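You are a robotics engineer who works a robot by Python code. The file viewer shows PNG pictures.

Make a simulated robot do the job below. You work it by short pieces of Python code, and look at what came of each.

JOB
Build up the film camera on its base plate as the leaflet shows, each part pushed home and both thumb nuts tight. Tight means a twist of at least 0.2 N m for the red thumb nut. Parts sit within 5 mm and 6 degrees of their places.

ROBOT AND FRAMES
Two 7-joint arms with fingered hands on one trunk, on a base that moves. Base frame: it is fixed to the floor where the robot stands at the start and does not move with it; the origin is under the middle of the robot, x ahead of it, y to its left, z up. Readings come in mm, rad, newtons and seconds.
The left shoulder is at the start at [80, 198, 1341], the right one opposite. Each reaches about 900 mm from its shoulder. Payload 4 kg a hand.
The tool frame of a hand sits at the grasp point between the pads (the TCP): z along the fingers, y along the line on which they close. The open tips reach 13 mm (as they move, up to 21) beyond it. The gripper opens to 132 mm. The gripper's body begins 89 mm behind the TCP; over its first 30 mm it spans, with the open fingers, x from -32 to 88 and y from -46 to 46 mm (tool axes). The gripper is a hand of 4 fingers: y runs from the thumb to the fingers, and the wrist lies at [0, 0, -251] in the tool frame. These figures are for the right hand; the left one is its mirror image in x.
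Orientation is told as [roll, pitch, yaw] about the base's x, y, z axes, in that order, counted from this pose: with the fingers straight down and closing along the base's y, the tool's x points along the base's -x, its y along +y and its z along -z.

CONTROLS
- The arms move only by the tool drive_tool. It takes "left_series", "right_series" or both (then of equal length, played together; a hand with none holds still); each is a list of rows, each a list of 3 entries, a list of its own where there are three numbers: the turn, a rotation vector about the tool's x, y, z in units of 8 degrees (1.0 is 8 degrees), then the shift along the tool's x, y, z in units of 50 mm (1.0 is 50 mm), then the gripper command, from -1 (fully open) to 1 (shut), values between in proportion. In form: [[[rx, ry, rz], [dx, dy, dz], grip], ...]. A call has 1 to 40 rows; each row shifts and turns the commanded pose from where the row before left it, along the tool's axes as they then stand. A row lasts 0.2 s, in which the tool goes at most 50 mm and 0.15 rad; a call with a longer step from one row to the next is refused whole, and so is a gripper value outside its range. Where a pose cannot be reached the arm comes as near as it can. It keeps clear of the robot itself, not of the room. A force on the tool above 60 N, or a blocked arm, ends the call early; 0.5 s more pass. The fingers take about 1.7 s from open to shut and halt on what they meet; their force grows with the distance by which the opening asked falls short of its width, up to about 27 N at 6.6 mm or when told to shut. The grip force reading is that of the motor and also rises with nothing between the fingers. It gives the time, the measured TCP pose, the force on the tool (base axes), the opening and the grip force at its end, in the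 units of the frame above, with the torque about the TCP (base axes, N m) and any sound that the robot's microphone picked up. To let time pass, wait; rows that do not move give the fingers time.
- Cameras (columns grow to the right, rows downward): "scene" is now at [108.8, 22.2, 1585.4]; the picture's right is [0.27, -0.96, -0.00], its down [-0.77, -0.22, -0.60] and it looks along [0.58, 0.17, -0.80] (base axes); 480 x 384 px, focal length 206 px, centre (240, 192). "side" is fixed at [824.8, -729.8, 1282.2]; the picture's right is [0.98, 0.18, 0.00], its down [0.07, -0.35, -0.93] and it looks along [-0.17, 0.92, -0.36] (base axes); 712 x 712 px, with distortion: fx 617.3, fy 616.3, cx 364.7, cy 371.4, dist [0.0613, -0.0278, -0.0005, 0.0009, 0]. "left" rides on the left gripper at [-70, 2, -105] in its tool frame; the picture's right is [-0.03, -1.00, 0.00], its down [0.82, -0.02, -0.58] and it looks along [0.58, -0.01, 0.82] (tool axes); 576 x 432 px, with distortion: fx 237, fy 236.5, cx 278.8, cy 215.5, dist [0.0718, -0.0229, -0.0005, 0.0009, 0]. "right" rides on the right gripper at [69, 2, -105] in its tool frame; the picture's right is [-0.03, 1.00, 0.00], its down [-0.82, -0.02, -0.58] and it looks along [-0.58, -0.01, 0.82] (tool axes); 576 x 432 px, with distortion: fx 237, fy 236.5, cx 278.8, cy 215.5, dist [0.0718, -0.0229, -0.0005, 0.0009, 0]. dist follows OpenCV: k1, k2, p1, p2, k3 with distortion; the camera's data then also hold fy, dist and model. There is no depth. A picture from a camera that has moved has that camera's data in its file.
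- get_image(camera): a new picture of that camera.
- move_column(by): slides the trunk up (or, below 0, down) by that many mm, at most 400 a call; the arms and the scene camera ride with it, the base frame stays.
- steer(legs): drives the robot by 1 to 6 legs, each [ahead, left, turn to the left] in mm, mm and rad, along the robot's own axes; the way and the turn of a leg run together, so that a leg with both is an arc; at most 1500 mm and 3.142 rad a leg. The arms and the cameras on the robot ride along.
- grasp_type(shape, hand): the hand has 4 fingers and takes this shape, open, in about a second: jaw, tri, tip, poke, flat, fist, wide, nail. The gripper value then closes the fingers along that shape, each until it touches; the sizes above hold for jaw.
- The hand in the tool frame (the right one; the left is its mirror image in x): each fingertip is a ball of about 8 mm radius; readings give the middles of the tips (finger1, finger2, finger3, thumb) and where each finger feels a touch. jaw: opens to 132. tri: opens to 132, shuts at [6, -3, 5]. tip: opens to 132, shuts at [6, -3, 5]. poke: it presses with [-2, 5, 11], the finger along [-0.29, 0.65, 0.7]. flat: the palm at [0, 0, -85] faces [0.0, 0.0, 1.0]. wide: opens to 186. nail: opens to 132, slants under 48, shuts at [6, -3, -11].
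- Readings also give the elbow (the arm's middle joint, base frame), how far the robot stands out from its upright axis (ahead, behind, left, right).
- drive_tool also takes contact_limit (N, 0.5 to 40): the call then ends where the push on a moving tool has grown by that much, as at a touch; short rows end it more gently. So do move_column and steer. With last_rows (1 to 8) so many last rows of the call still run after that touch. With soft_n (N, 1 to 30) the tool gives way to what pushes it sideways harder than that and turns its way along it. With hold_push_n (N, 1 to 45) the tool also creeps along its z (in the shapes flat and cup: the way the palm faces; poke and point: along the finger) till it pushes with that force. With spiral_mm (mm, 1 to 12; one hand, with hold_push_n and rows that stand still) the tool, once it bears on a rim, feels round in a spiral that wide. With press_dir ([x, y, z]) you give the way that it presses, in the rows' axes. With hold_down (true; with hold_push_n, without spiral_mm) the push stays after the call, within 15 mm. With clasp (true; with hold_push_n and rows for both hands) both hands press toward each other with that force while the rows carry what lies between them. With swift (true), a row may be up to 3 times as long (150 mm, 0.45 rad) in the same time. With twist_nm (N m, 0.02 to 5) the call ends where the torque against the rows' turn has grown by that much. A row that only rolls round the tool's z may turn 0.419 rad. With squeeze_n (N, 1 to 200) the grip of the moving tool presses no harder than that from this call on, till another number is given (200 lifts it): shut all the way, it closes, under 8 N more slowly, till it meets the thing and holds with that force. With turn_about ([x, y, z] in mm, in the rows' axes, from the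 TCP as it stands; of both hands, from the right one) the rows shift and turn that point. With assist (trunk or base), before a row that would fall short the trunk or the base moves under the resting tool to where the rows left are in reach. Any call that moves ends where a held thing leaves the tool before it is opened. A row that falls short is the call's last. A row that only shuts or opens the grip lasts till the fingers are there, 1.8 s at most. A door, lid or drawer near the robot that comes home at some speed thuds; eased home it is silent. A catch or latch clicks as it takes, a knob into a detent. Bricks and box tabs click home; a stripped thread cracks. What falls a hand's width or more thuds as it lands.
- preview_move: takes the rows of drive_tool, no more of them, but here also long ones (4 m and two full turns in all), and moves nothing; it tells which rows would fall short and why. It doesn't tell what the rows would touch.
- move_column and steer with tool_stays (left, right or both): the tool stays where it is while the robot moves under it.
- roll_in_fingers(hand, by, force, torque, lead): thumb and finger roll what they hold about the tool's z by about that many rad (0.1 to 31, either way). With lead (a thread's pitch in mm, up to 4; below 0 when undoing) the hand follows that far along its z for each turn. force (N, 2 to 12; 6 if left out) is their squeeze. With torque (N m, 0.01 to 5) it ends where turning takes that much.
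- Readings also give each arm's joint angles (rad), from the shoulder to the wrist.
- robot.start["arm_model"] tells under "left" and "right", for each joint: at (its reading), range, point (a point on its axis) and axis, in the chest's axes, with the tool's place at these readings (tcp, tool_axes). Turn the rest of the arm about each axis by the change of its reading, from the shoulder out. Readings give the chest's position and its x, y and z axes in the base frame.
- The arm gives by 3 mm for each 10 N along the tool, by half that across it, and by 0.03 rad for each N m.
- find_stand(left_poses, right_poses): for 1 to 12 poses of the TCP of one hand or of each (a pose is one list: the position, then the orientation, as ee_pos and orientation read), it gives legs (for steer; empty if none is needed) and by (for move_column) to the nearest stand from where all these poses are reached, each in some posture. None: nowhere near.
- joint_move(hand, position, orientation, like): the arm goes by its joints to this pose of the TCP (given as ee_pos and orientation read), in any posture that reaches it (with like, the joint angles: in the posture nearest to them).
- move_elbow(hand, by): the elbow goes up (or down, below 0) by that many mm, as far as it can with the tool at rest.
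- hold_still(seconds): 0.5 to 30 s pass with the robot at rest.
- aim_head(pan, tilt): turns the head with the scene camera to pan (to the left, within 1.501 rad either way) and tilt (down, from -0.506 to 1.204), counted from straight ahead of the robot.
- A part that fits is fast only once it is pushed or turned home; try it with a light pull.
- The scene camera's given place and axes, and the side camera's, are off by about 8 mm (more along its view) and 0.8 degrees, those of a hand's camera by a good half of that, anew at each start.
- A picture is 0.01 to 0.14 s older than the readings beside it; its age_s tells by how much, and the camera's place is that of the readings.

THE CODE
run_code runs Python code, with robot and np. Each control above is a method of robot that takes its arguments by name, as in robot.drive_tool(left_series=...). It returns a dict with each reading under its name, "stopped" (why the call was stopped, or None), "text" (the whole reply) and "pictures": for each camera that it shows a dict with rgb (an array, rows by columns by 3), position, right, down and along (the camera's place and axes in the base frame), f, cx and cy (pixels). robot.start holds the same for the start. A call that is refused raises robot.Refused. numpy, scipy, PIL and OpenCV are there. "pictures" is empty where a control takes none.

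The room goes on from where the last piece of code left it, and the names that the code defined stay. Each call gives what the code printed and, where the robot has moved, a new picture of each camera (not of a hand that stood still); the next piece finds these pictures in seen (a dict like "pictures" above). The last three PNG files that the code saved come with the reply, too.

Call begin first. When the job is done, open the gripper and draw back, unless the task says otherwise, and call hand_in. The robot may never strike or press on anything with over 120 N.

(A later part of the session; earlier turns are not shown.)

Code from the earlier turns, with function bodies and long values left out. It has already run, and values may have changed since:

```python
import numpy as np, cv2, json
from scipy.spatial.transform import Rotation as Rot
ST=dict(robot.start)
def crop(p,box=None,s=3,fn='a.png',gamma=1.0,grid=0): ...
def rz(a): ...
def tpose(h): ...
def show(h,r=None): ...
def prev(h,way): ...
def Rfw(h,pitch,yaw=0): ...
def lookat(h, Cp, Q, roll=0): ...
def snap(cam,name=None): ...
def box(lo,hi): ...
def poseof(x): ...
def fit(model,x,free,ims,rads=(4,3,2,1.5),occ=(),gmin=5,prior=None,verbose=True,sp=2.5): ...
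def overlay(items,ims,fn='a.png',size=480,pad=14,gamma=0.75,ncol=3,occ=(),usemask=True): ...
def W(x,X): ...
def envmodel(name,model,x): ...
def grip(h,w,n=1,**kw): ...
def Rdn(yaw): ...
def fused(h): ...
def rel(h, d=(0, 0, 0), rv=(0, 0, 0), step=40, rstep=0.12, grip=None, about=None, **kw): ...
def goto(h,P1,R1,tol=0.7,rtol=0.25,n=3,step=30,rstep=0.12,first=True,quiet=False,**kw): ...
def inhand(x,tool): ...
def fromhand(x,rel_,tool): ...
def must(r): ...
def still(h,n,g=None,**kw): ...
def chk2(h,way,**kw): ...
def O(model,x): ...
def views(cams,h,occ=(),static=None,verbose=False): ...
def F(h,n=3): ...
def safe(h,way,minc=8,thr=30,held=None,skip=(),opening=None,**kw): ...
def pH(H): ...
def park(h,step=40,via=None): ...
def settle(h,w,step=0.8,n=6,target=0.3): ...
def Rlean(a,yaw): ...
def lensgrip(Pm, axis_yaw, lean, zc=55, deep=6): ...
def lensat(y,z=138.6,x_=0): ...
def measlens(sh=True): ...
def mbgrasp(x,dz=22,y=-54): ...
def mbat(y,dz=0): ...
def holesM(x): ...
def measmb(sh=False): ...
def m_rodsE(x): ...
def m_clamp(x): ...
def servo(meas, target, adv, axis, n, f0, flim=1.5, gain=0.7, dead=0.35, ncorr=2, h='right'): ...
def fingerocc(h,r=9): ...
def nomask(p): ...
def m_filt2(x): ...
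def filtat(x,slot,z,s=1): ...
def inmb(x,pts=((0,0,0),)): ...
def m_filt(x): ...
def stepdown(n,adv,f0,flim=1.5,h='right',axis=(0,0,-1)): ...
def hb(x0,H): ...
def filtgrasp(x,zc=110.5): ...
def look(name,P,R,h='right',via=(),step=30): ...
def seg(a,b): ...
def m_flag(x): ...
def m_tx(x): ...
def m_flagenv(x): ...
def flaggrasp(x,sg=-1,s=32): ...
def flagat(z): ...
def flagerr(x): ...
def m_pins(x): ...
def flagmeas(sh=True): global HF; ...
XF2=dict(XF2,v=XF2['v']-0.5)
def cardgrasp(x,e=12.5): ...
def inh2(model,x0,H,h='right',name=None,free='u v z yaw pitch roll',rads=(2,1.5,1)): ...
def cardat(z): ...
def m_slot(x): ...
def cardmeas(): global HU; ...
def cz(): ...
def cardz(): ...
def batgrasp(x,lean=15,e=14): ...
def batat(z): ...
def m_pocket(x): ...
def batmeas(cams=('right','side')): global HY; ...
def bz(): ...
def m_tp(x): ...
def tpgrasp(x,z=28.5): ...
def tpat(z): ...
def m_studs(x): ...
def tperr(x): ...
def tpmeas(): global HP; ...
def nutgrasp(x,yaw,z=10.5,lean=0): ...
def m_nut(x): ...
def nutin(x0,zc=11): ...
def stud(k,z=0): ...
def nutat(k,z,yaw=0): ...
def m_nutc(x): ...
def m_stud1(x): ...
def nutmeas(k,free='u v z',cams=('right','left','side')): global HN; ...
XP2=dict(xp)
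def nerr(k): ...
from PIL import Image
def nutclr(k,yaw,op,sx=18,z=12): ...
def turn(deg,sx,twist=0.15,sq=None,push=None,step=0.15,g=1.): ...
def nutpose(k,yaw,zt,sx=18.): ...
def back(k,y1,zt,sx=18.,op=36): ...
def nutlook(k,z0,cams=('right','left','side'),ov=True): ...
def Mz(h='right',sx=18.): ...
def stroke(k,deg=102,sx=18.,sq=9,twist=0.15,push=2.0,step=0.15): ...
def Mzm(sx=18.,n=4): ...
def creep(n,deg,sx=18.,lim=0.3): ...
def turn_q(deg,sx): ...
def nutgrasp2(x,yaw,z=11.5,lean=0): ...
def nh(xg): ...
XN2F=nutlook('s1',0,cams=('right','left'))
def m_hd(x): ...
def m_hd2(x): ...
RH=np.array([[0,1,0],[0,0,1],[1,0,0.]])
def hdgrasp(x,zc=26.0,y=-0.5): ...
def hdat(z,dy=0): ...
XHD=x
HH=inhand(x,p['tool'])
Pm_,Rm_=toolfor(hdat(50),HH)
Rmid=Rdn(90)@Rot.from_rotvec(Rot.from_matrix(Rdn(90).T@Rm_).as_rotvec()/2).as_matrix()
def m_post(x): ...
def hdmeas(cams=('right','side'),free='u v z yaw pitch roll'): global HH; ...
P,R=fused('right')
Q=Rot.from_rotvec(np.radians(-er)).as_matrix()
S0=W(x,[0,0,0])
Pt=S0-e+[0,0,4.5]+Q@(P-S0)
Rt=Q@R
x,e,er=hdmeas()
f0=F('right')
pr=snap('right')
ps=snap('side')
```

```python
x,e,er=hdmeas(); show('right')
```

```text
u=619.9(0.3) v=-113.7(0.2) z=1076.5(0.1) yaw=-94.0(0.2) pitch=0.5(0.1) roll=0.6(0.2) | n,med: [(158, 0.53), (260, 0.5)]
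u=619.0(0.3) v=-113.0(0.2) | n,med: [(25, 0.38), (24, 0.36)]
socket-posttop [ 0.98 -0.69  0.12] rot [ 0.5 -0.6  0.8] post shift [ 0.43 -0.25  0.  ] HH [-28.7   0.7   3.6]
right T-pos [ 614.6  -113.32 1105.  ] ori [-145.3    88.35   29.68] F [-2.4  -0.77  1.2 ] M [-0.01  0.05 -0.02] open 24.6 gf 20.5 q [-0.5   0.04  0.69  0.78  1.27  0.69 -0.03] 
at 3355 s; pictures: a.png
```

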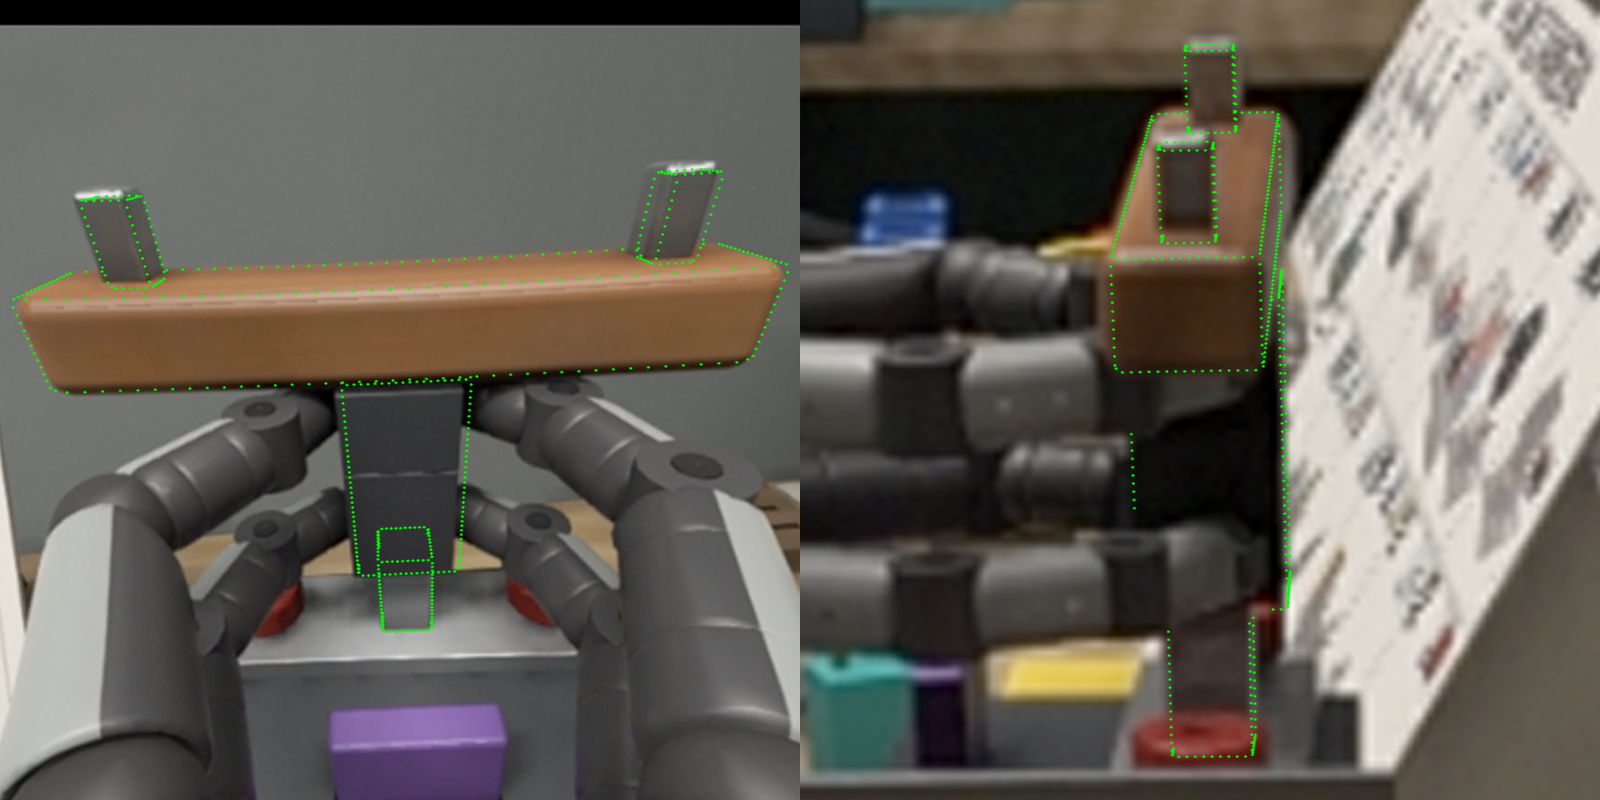

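```python
HH=(np.array([-28.7,0.3,2.8]),RH.T.copy())
rel('right',[-0.6,-1.1,0],step=2);print(F('right')-f0)
pr=snap('right');crop(pr,(240,220,340,300),10,'a.png',gamma=0.7)
ok=stepdown(2,1.5,f0,flim=3.0)
pr=snap('right');crop(pr,(240,220,340,300),10,'b.png',gamma=0.7)
print(W(hb(XHD,HH),[0,0,0])-W(XP2,[0,0,8]),ST.get('heard'))
```

```text
right T-pos [ 615.31 -113.   1104.2 ] ori [-149.94   88.35   24.81] F [-0.26  0.18 -1.1 ] M [ 0.02  0.02 -0.01] open 24.6 gf 19.8 q [-0.5   0.04  0.69  0.79  1.26  0.69 -0.02] 
[-0.8   0.72 -0.4 ]
  adv 0.9 F [-0.68 -0.09  0.37] 
  adv 3.7 F [-2.01  1.13  0.07] 
[ 0.33 -0.22 25.72] None
at 3360 s; pictures: scene, right, side, a.png, b.png
```

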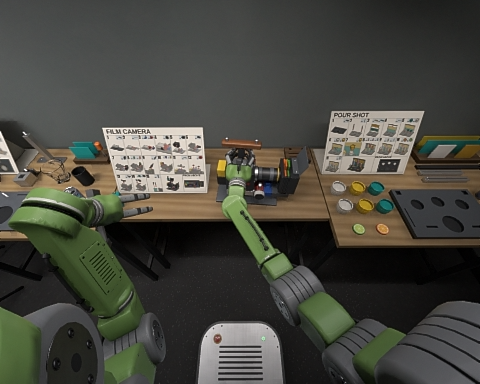

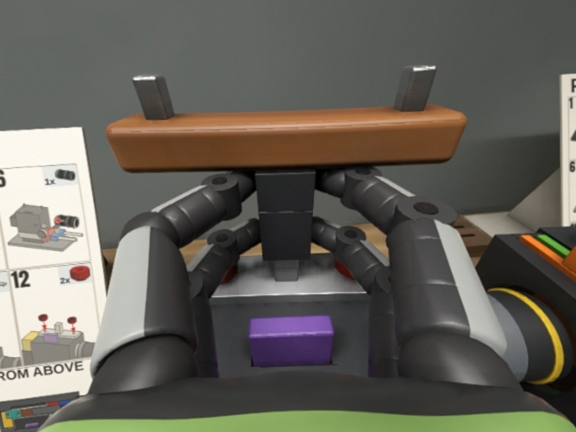

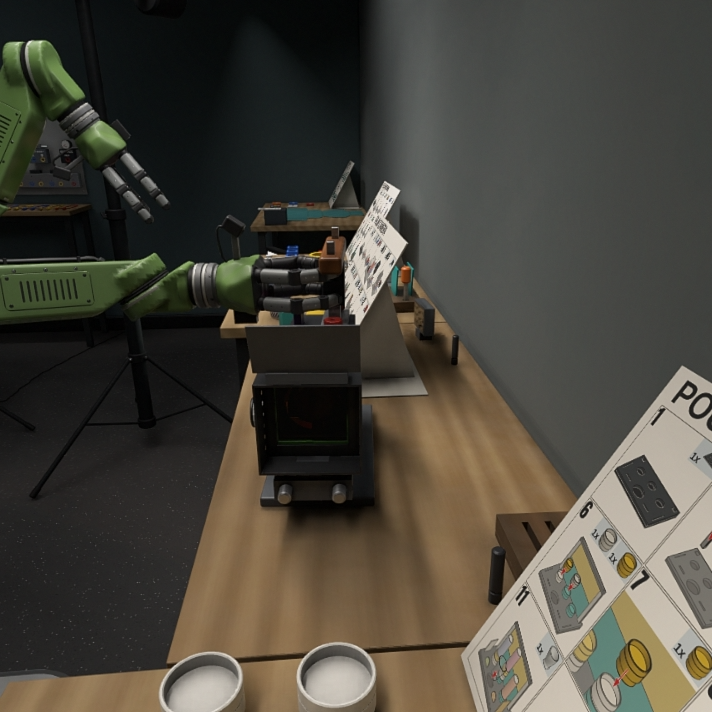

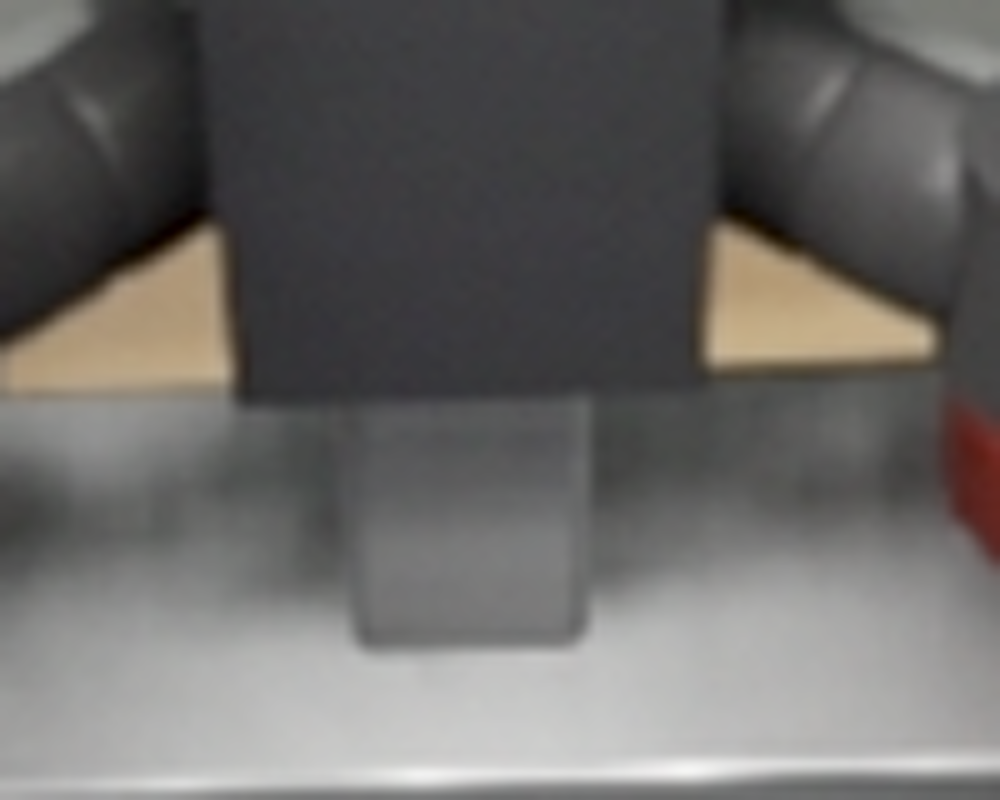

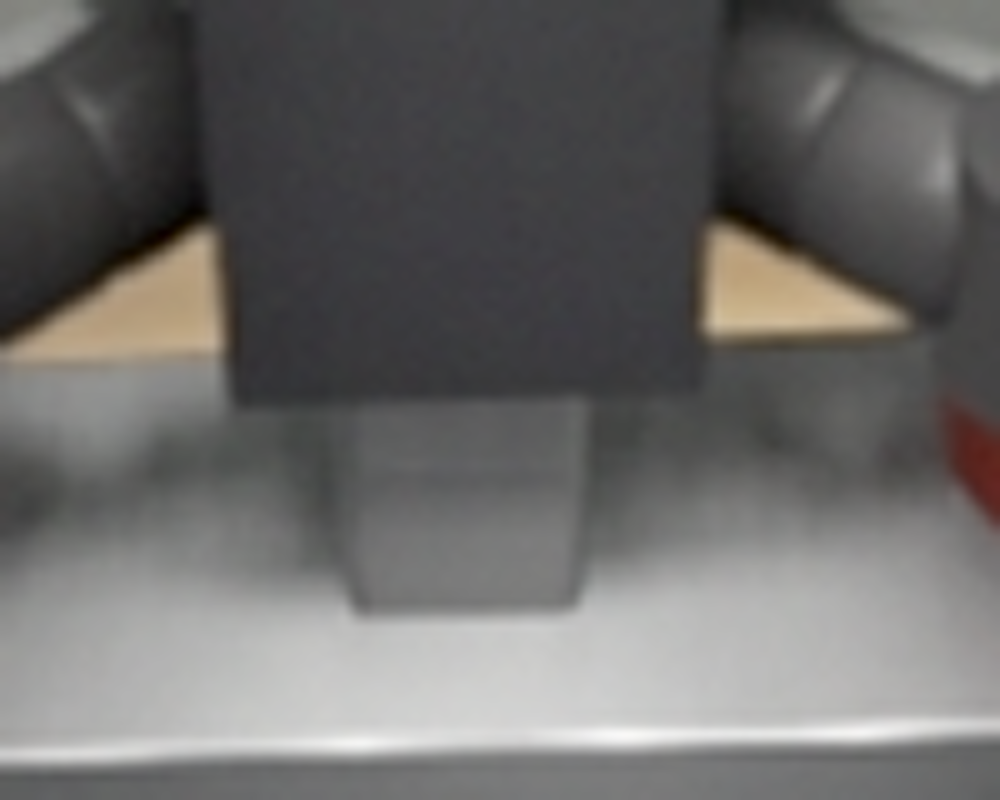

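```python
P,R=tpose('right');chk2('right',[(P+[0,0,-10.5],R)],thr=25,opening=40)
rel('right',[-0.5,0.3,-2],step=2,quiet=True);print(F('right')-f0)
ok=stepdown(5,1.6,f0,flim=4.0)
print(W(hb(XHD,HH),[0,0,0])-W(XP2,[0,0,8]),ST.get('heard'))
pr=snap('right');crop(pr,(170,140,410,340),4,'a.png',gamma=0.7)
```

```text
check right IKfail [] near {'body': (8, 0, 'finger'), 'card': (17, 0, 'finger'), 'topplate': (12, 0, 'finger'), 'nut1': (2, 0, 'finger'), 'nut2': (2, 0, 'finger')} q_end [-0.5   0.08  0.63  0.77  1.21  0.7   0.04]
[-0.67  0.42  0.1 ]
  adv 2.6 F [-0.51  0.55  0.03] 
  adv 4.9 F [-0.57  0.11  0.23] 
  adv 3.8 F [-0.28  0.78 -0.01] 
  adv 5.9 F [-0.41  0.36  0.32] 
  adv 9.2 F [-2.85  0.18  0.68] 
[ 0.8  -0.65 16.01] None
at 3368 s; pictures: scene, right, side, a.png
```

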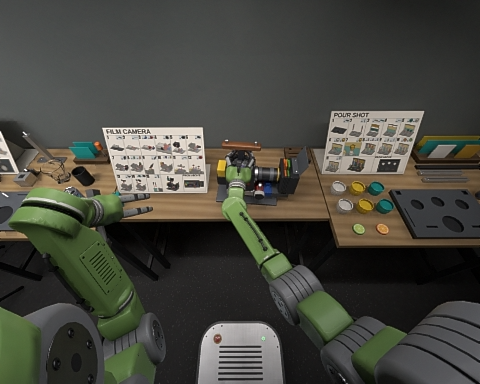

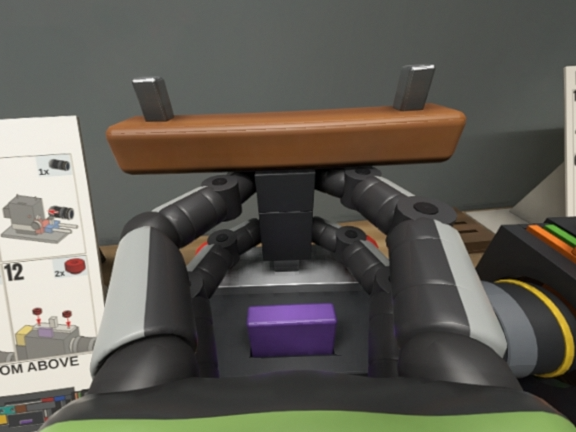

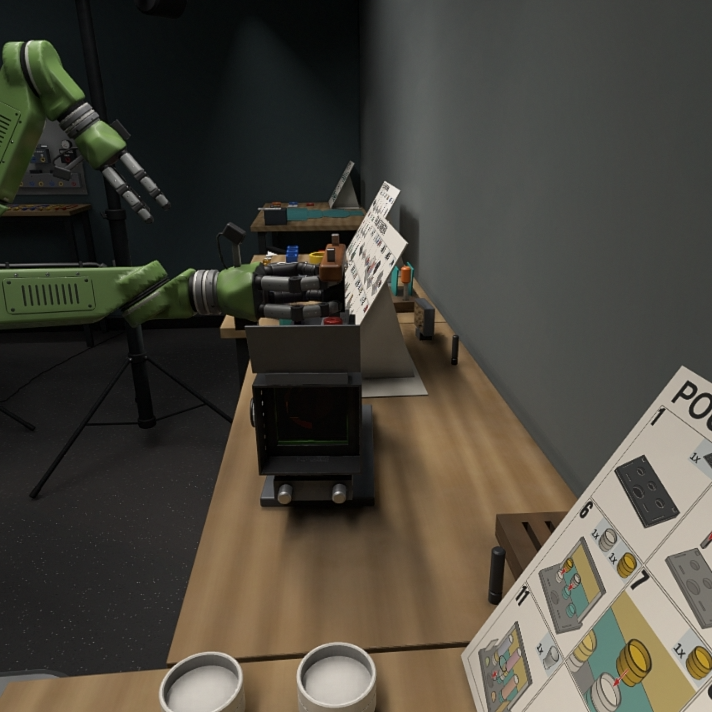

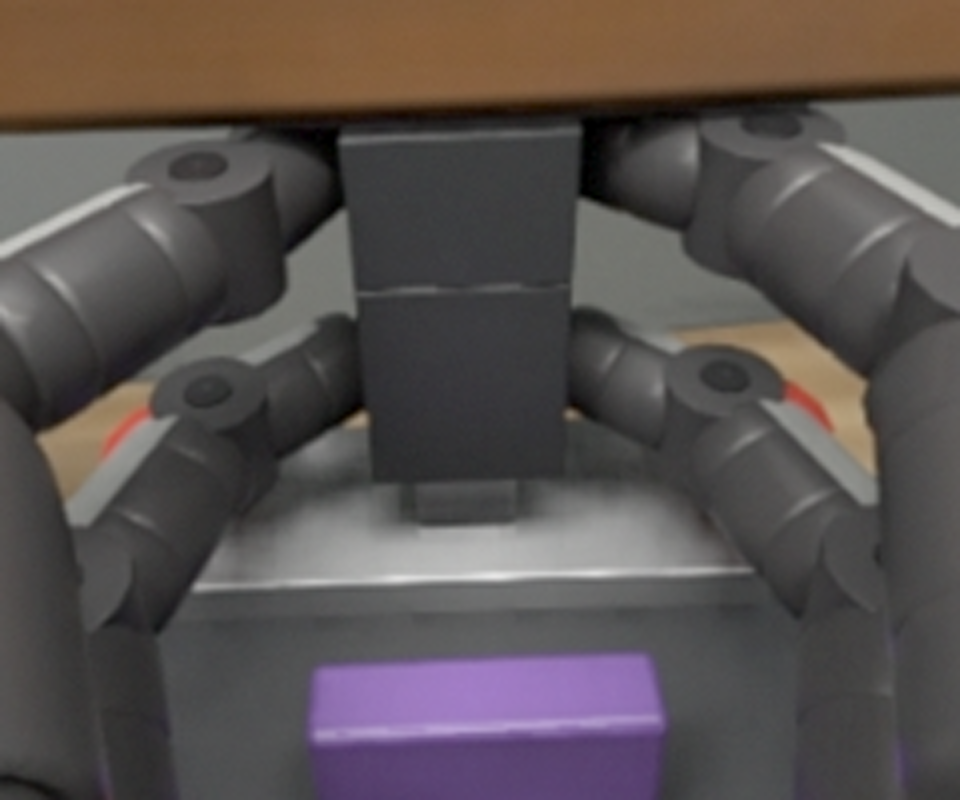

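```python
rel('right',[-0.7,0,0],step=2,quiet=True)
grip('right',36,4);print(F('right')-f0,ST.get('heard'))
pr=snap('right');crop(pr,(90,40,490,340),3,'a.png',gamma=0.7)
ax=-Rm_[:,2]*[1,1,0]
for i in range(4):
    r=rel('right',ax*8,step=3,contact_limit=5,quiet=True);print(F('right')-f0,r['stopped'],ST.get('heard'))
    if r['stopped']: break
pr=snap('right');crop(pr,(90,40,490,340),3,'b.png',gamma=0.7)
```

```text
right T-pos [ 613.76 -113.7  1092.3 ] ori [-150.75   88.24   24.06] F [ 0.19  0.67 -1.8 ] M [-0.02 -0.01 -0.05] open 35.6 gf 0.2 q [-0.5   0.06  0.64  0.78  1.21  0.7   0.03] 
[ 0.24 -0.22 -0.27] None
[ 0.5   0.25 -0.05] None None
[ 0.67 -0.34 -0.06] None None
[ 0.2  -0.28  1.39] None None
[0.43 0.03 1.19] None None
at 3379 s; pictures: scene, right, side, a.png, b.png
```

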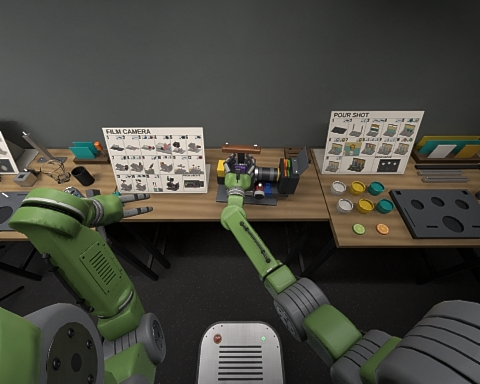

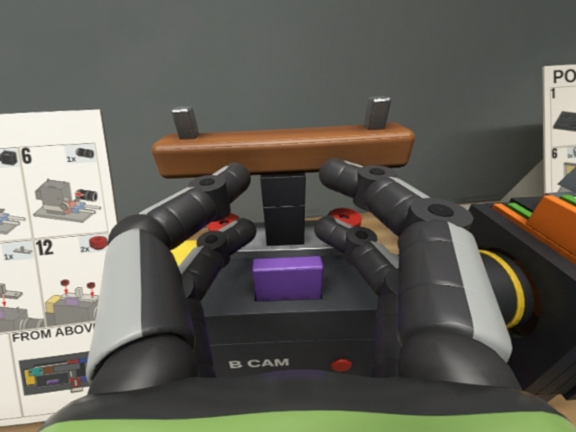

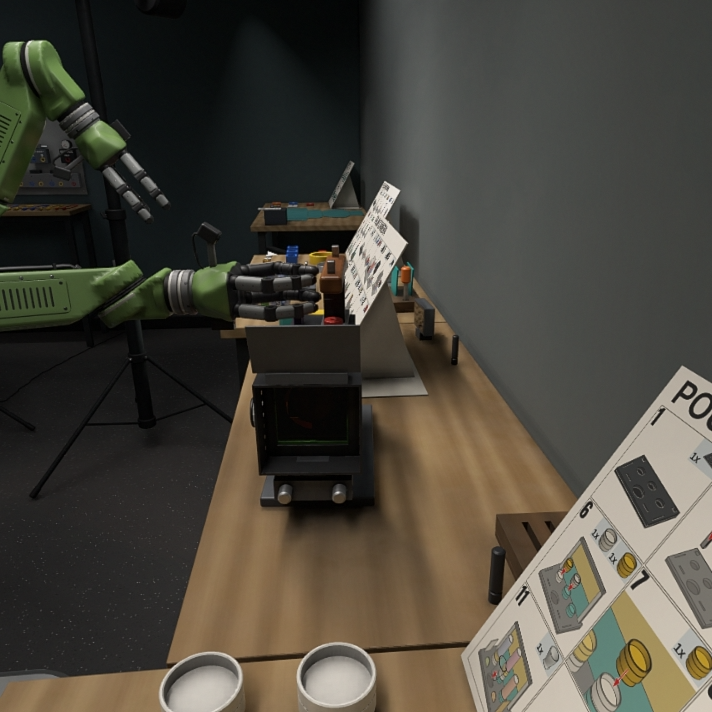

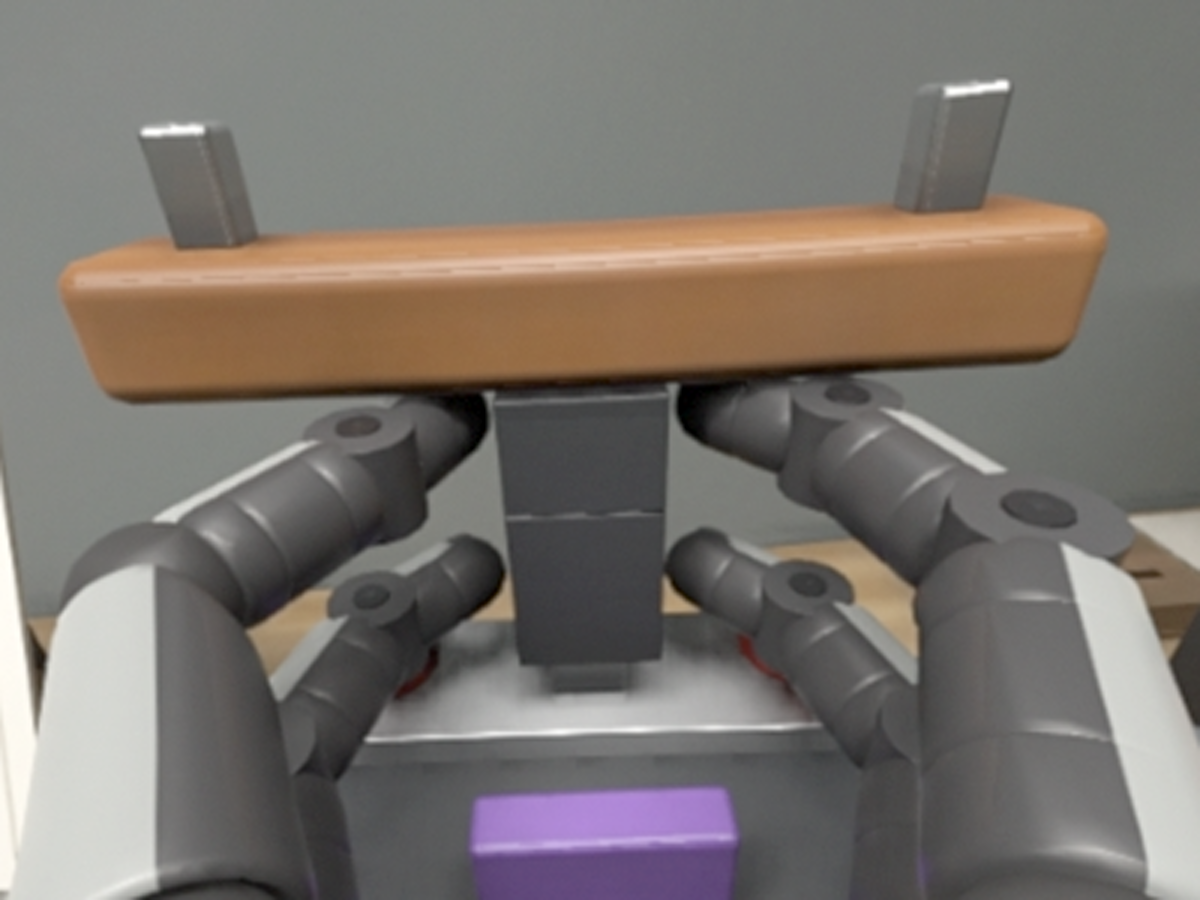

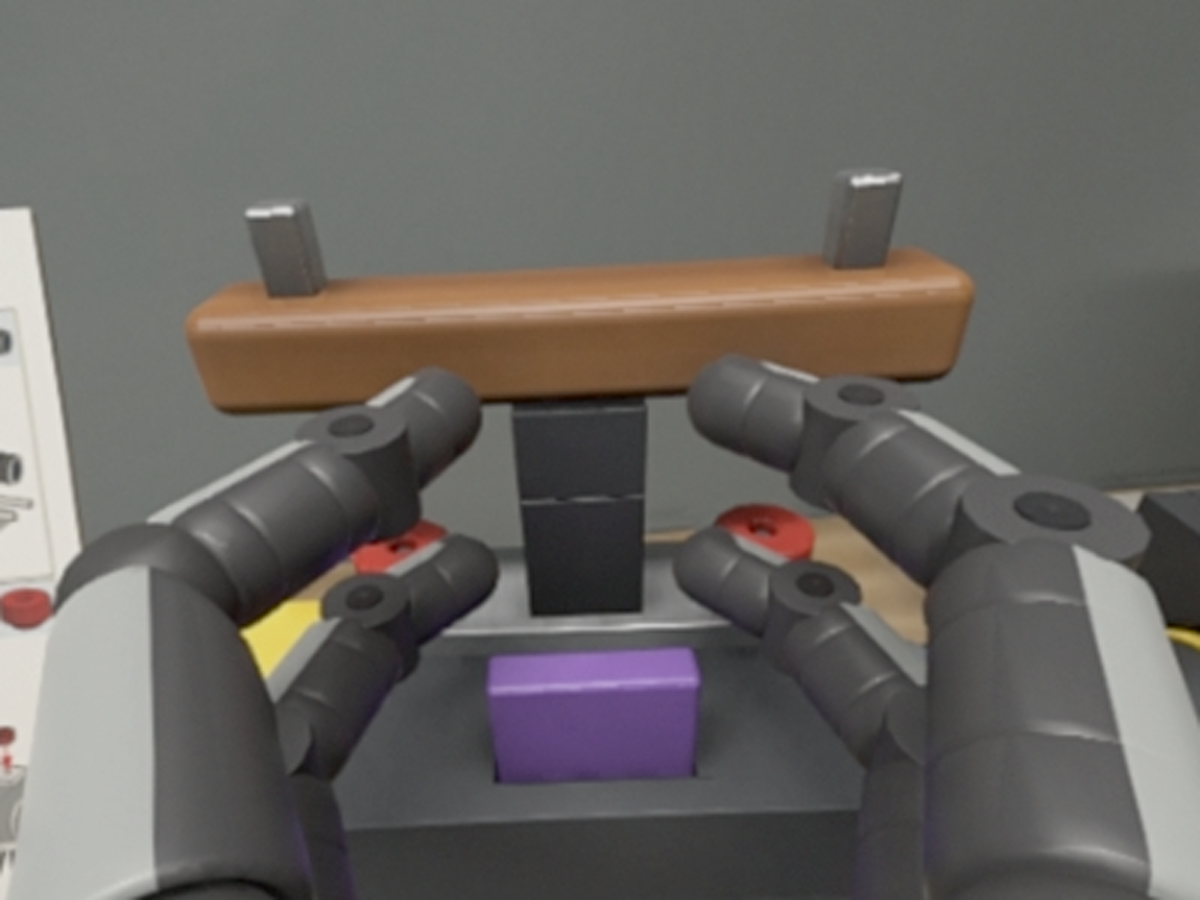

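```python
must(rel('right',[-3,0,15],step=5,quiet=True));must(rel('right',[-12,0,25],step=8,quiet=True));still('right',2,quiet=True)
def hdnow(x0,free='u v z yaw pitch roll',cams=('right','side')):
    ims,oc=views(list(cams),'right',occ=[O(m_hd,x0)])
    x=fit(m_hd,x0,free,ims,occ=oc[:1]+[O(m_nutc,XN2F)],rads=(3,2,1.5,1),prior=dict(u=1.5,v=1.5,z=3,yaw=1,pitch=1,roll=1))
    print('over plate',(W(x,[0,0,0])-W(XP2,[0,0,8])).round(1));overlay([(m_hd,x)],ims,size=800,pad=8,occ=oc[:1]);return x
XHD2=hdnow(hdat(1.0))
```

```text
u=619.5(0.3) v=-113.4(0.2) z=1046.9(0.2) yaw=-94.9(0.2) pitch=0.0(0.2) roll=0.5(0.3) | n,med: [(136, 0.41), (269, 0.52)]
over plate [ 0.9 -0.6  0.3]
at 3382 s; pictures: scene, right, side, a.png
```

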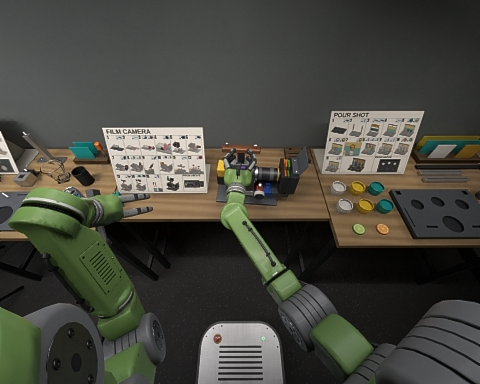

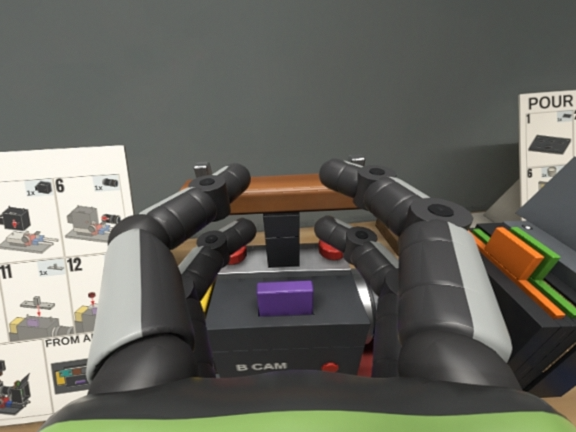

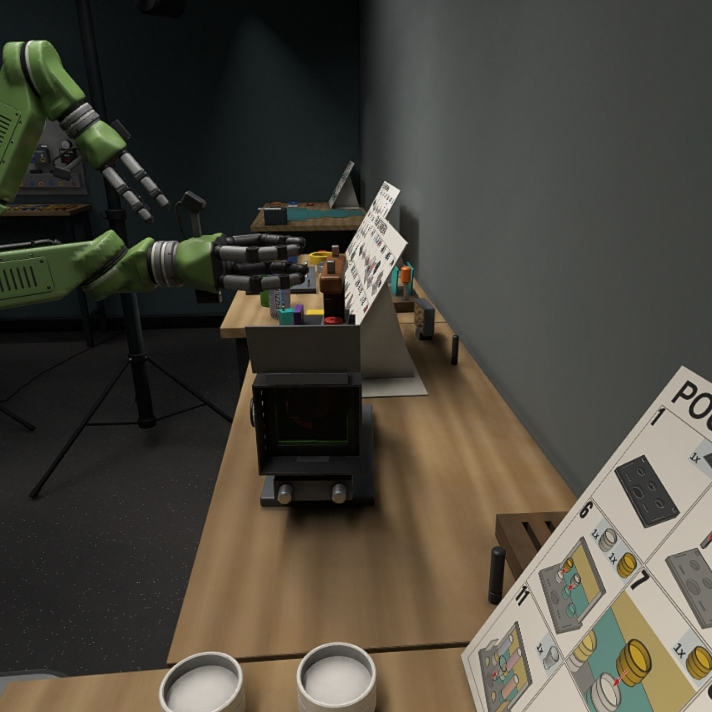

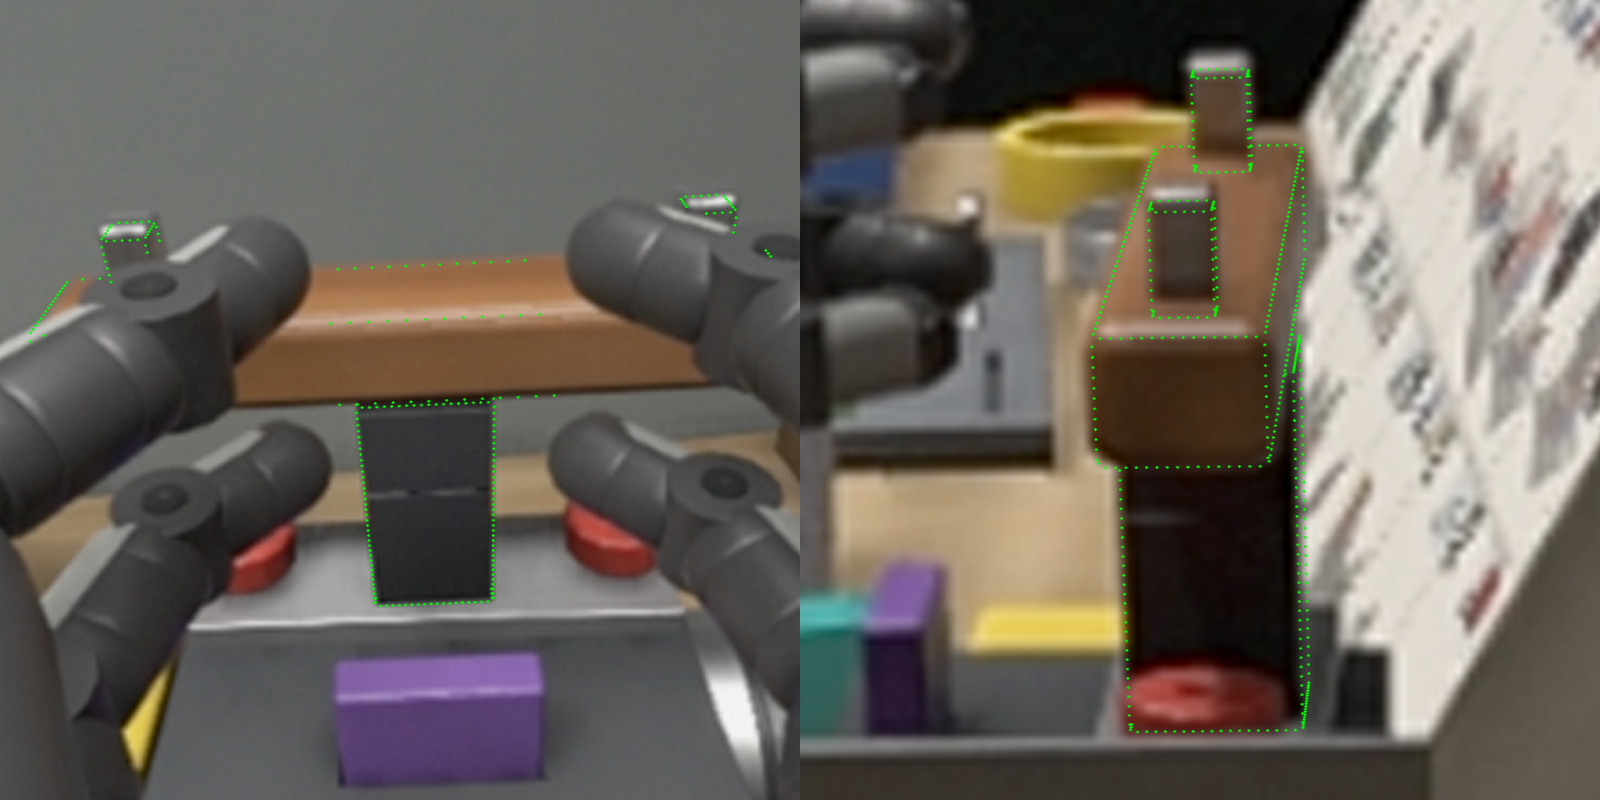

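```python
envmodel('handle',m_hd,XHD2)
top=W(XHD2,[0,0,XHD2['hs']+XHD2['t']]);Rp_=Rm_.copy()
Pp=top+[0,0,2+9+8]-Rp_@[-18,0,3]
grip('right',14,3,quiet=True)
P,R=tpose('right');safe('right',[([P[0],P[1],Pp[2]],Rp_),(Pp,Rp_)],step=10,minc=3)
ps0=snap('side');f0=F('right');ST.pop('heard',None)
ok=stepdown(14,1.5,f0,flim=11);print(ST.get('heard'))
ps=snap('side');Image.fromarray(np.hstack([crop(q,(300,225,370,335),9,None,gamma=0.6) for q in (ps0,ps)])).save('a.png')
```

```text
check right IKfail [] near {'handle': (10, 1, 'finger')} q_end [-0.5  -0.04  0.88  0.81  1.47  0.68 -0.27]
right T-pos [ 615.01 -112.6  1158.4 ] ori [-165.58   88.87    9.34] F [-0.41  0.01  0.2 ] M [ 0.01 -0.   -0.02] open 13.7 gf 0.0 q [-0.5  -0.04  0.89  0.81  1.47  0.69 -0.28] 
  adv 0.4 F [0.22 0.45 0.04] 
  adv 1.5 F [ 0.3  -0.15  0.03] 
  adv 1.8 F [ 0.2  -0.37 -0.16] 
  adv 4.6 F [0.46 0.16 0.11] 
  adv 4.4 F [ 0.28  0.21 -0.34] 
  adv 6.1 F [0.01 0.48 0.49] 
  adv 7.3 F [0.   0.05 2.51] 
  adv 7.6 F [-0.36 -0.09  4.39] 
  adv 7.8 F [ 0.23 -0.03  6.02] 
  adv 7.0 F [ 0.93 -0.38  7.61] 
  adv 7.9 F [ 0.15 -0.38  8.76] 
  adv 8.0 F [-0.06 -0.07 10.43] 
  adv 8.1 F [ 0.05 -0.93 11.9 ] 
None
at 3404 s; pictures: scene, right, side, a.png
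```

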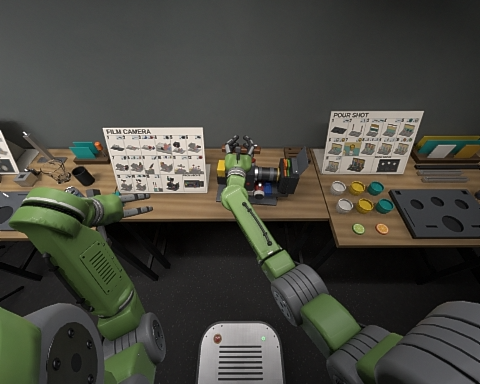

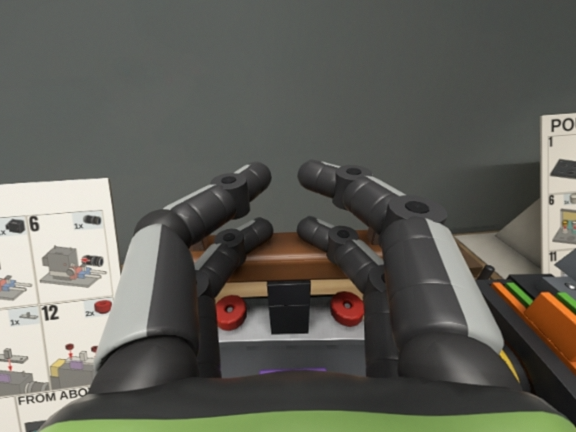

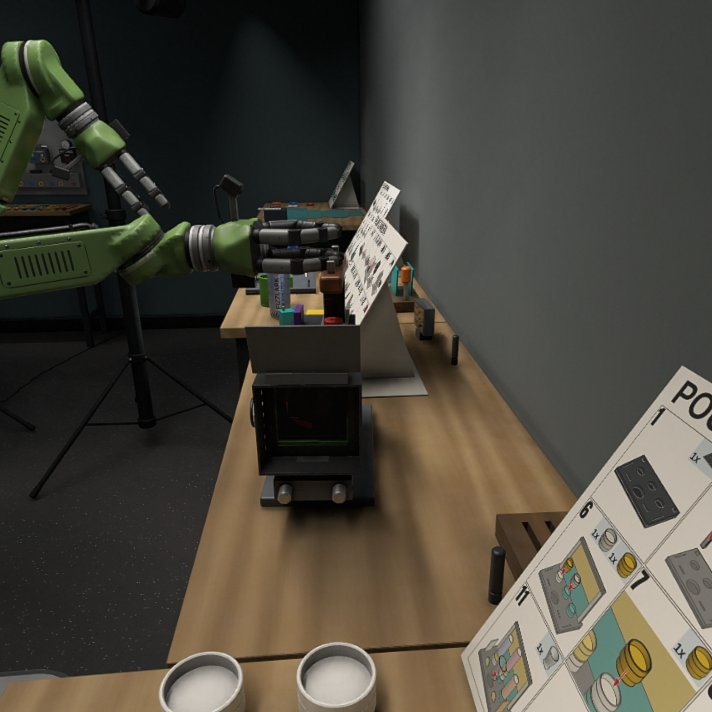

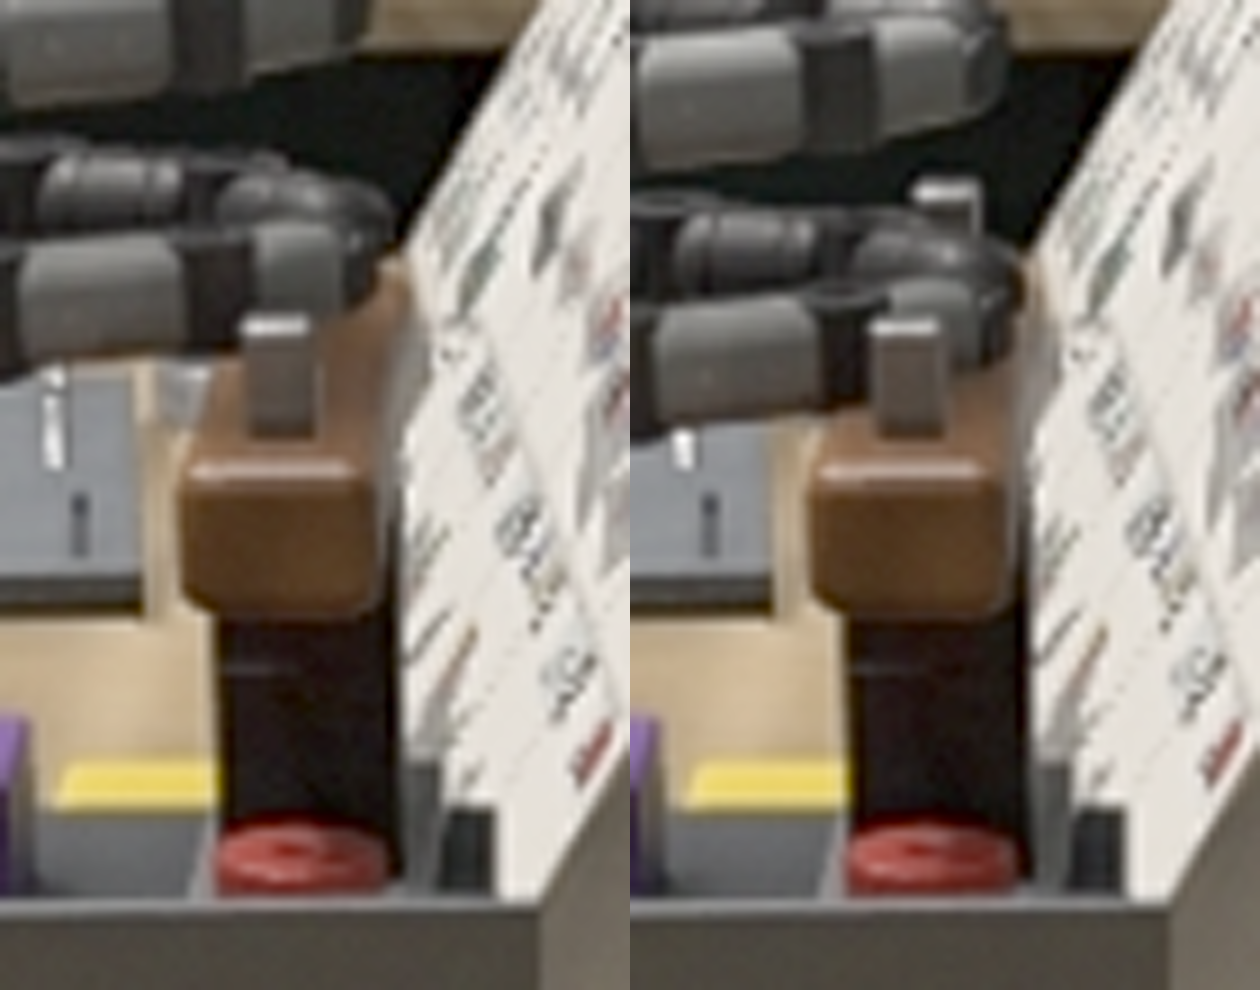

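```python
must(rel('right',[0,0,30],step=6,quiet=True));must(rel('right',[-90,0,0],step=20,quiet=True))
Rv=rz(-33)@Rm_;Cv=np.array([432,25,1051.]);Pv=Cv-Rv@np.array([69,2,-105.]);print(Pv)
way=[([480,-40,1120],Rv),(Pv+[-30,20,0],Rv),(Pv,Rv)]
prev('right',way);chk2('right',way,thr=50)[:2]
```

```text
[517.54 -38.15 984.03]
right hand would fall short: row 3, 4, 5 (row 3: the arm is stretched; short by 5.0 mm and 0.0 rad; the last pose is in reach with the trunk moved by -100.0 mm; with assist the robot looks for a place from which the rows are in reach)
right fingertips at the last pose, as now bent (base frame): [[507.0, 90.0, 1002.0], [508.0, 90.0, 966.0], [520.0, 117.0, 967.0], [518.0, 117.0, 1003.0]]
check right IKfail [1, 2] near {'hand_left': (9, 0, 'wrist'), 'body': (26, 2, 'finger'), 'battery': (39, 2, 'finger'), 'base': (42, 2, 'finger')} q_end [-0.88  0.85 -0.19  0.39  0.96  1.85 -0.06]
at 3407 s; pictures: scene, right, side
```

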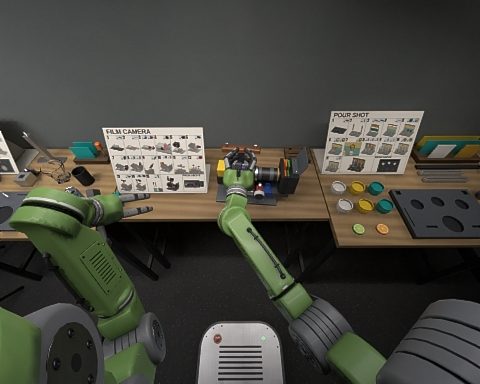

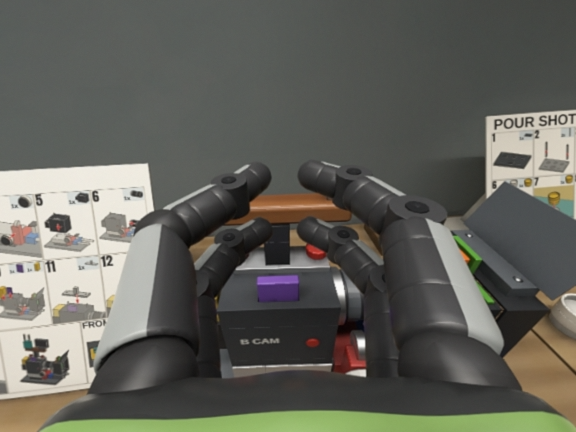

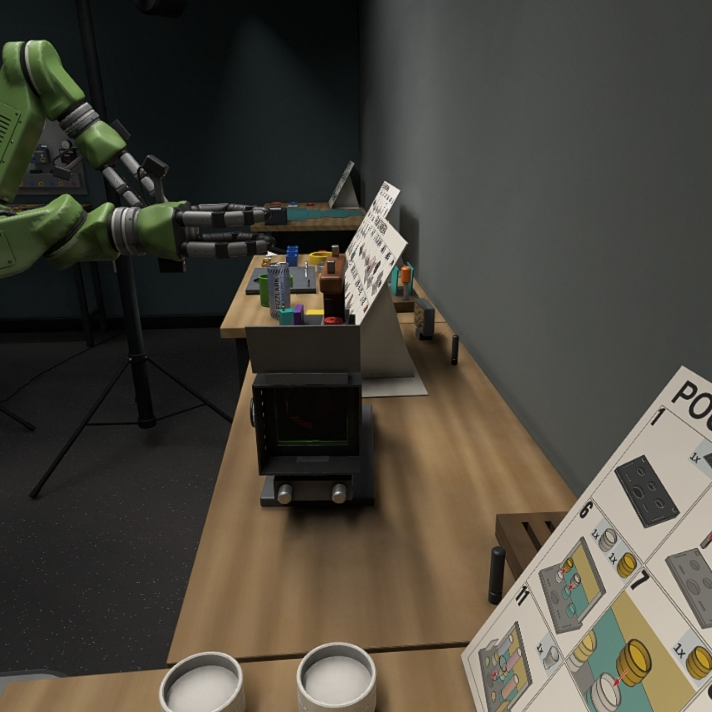

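```python
way=[([500,-160,1170],Rmid),([480,-200,1150],Rdn(90)),([440,-260,1150],Rdn(0))]
prev('right',way);safe('right',way,step=30,quiet=True);grip('right',60,2,quiet=True);park('right')
def lookup(Cp,Q,el):
    Cp=np.array(Cp,float);a=np.array(Q,float)-Cp;h=np.linalg.norm(a[:2]);return lookat('left',Cp,Cp+np.r_[a[:2],h*np.tan(np.radians(el))],0)
Pv,Rv=lookup([455,5,1051],[618,-113,1048],20);print(Pv,Rv[:,2])
grip('left',60,3,quiet=True)
wayL=[([430,80,1130],Rfw('left',45,-15)),(Pv,Rv)];prev('left',wayL);chk2('left',wayL,thr=50)[:2]
```

```text
every row is in reach
right fingertips at the last pose, as now bent (base frame): [[473.0, -120.0, 1145.0], [508.0, -110.0, 1145.0], [516.0, -139.0, 1144.0], [482.0, -149.0, 1145.0]]
check right IKfail [] near {} q_end [-0.1   0.11  1.47  0.49  1.85  2.85  0.38]
check right IKfail [] near {} q_end [ 0.44 -0.72  1.25  1.93  2.37  2.35  0.58]
[ 550.8   -63.99 1091.44] [ 0.71 -0.66 -0.25]
left hand would fall short: row 3, 4, 5 (row 3: joint 5 at its end (1 is at the shoulder); short by 33.0 mm and 0.122 rad; another posture of the arm reaches the last pose; with assist the robot looks for a place from which the rows are in reach)
left fingertips at the last pose, as now bent (base frame): [[531.0, 55.0, 1079.0], [542.0, 56.0, 1113.0], [573.0, 125.0, 1101.0], [562.0, 123.0, 1066.0]]
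check left IKfail [1] near {'body': (21, 1, 'finger'), 'battery': (23, 1, 'finger'), 'handle': (21, 1, 'finger'), 'card': (35, 1, 'finger'), 'topplate': (33, 1, 'finger'), 'nut1': (33, 1, 'finger')} q_end [-0.31  0.17  0.01  2.05  2.85  1.31  1.18]
at 3420 s; pictures: scene, right, left, side
```

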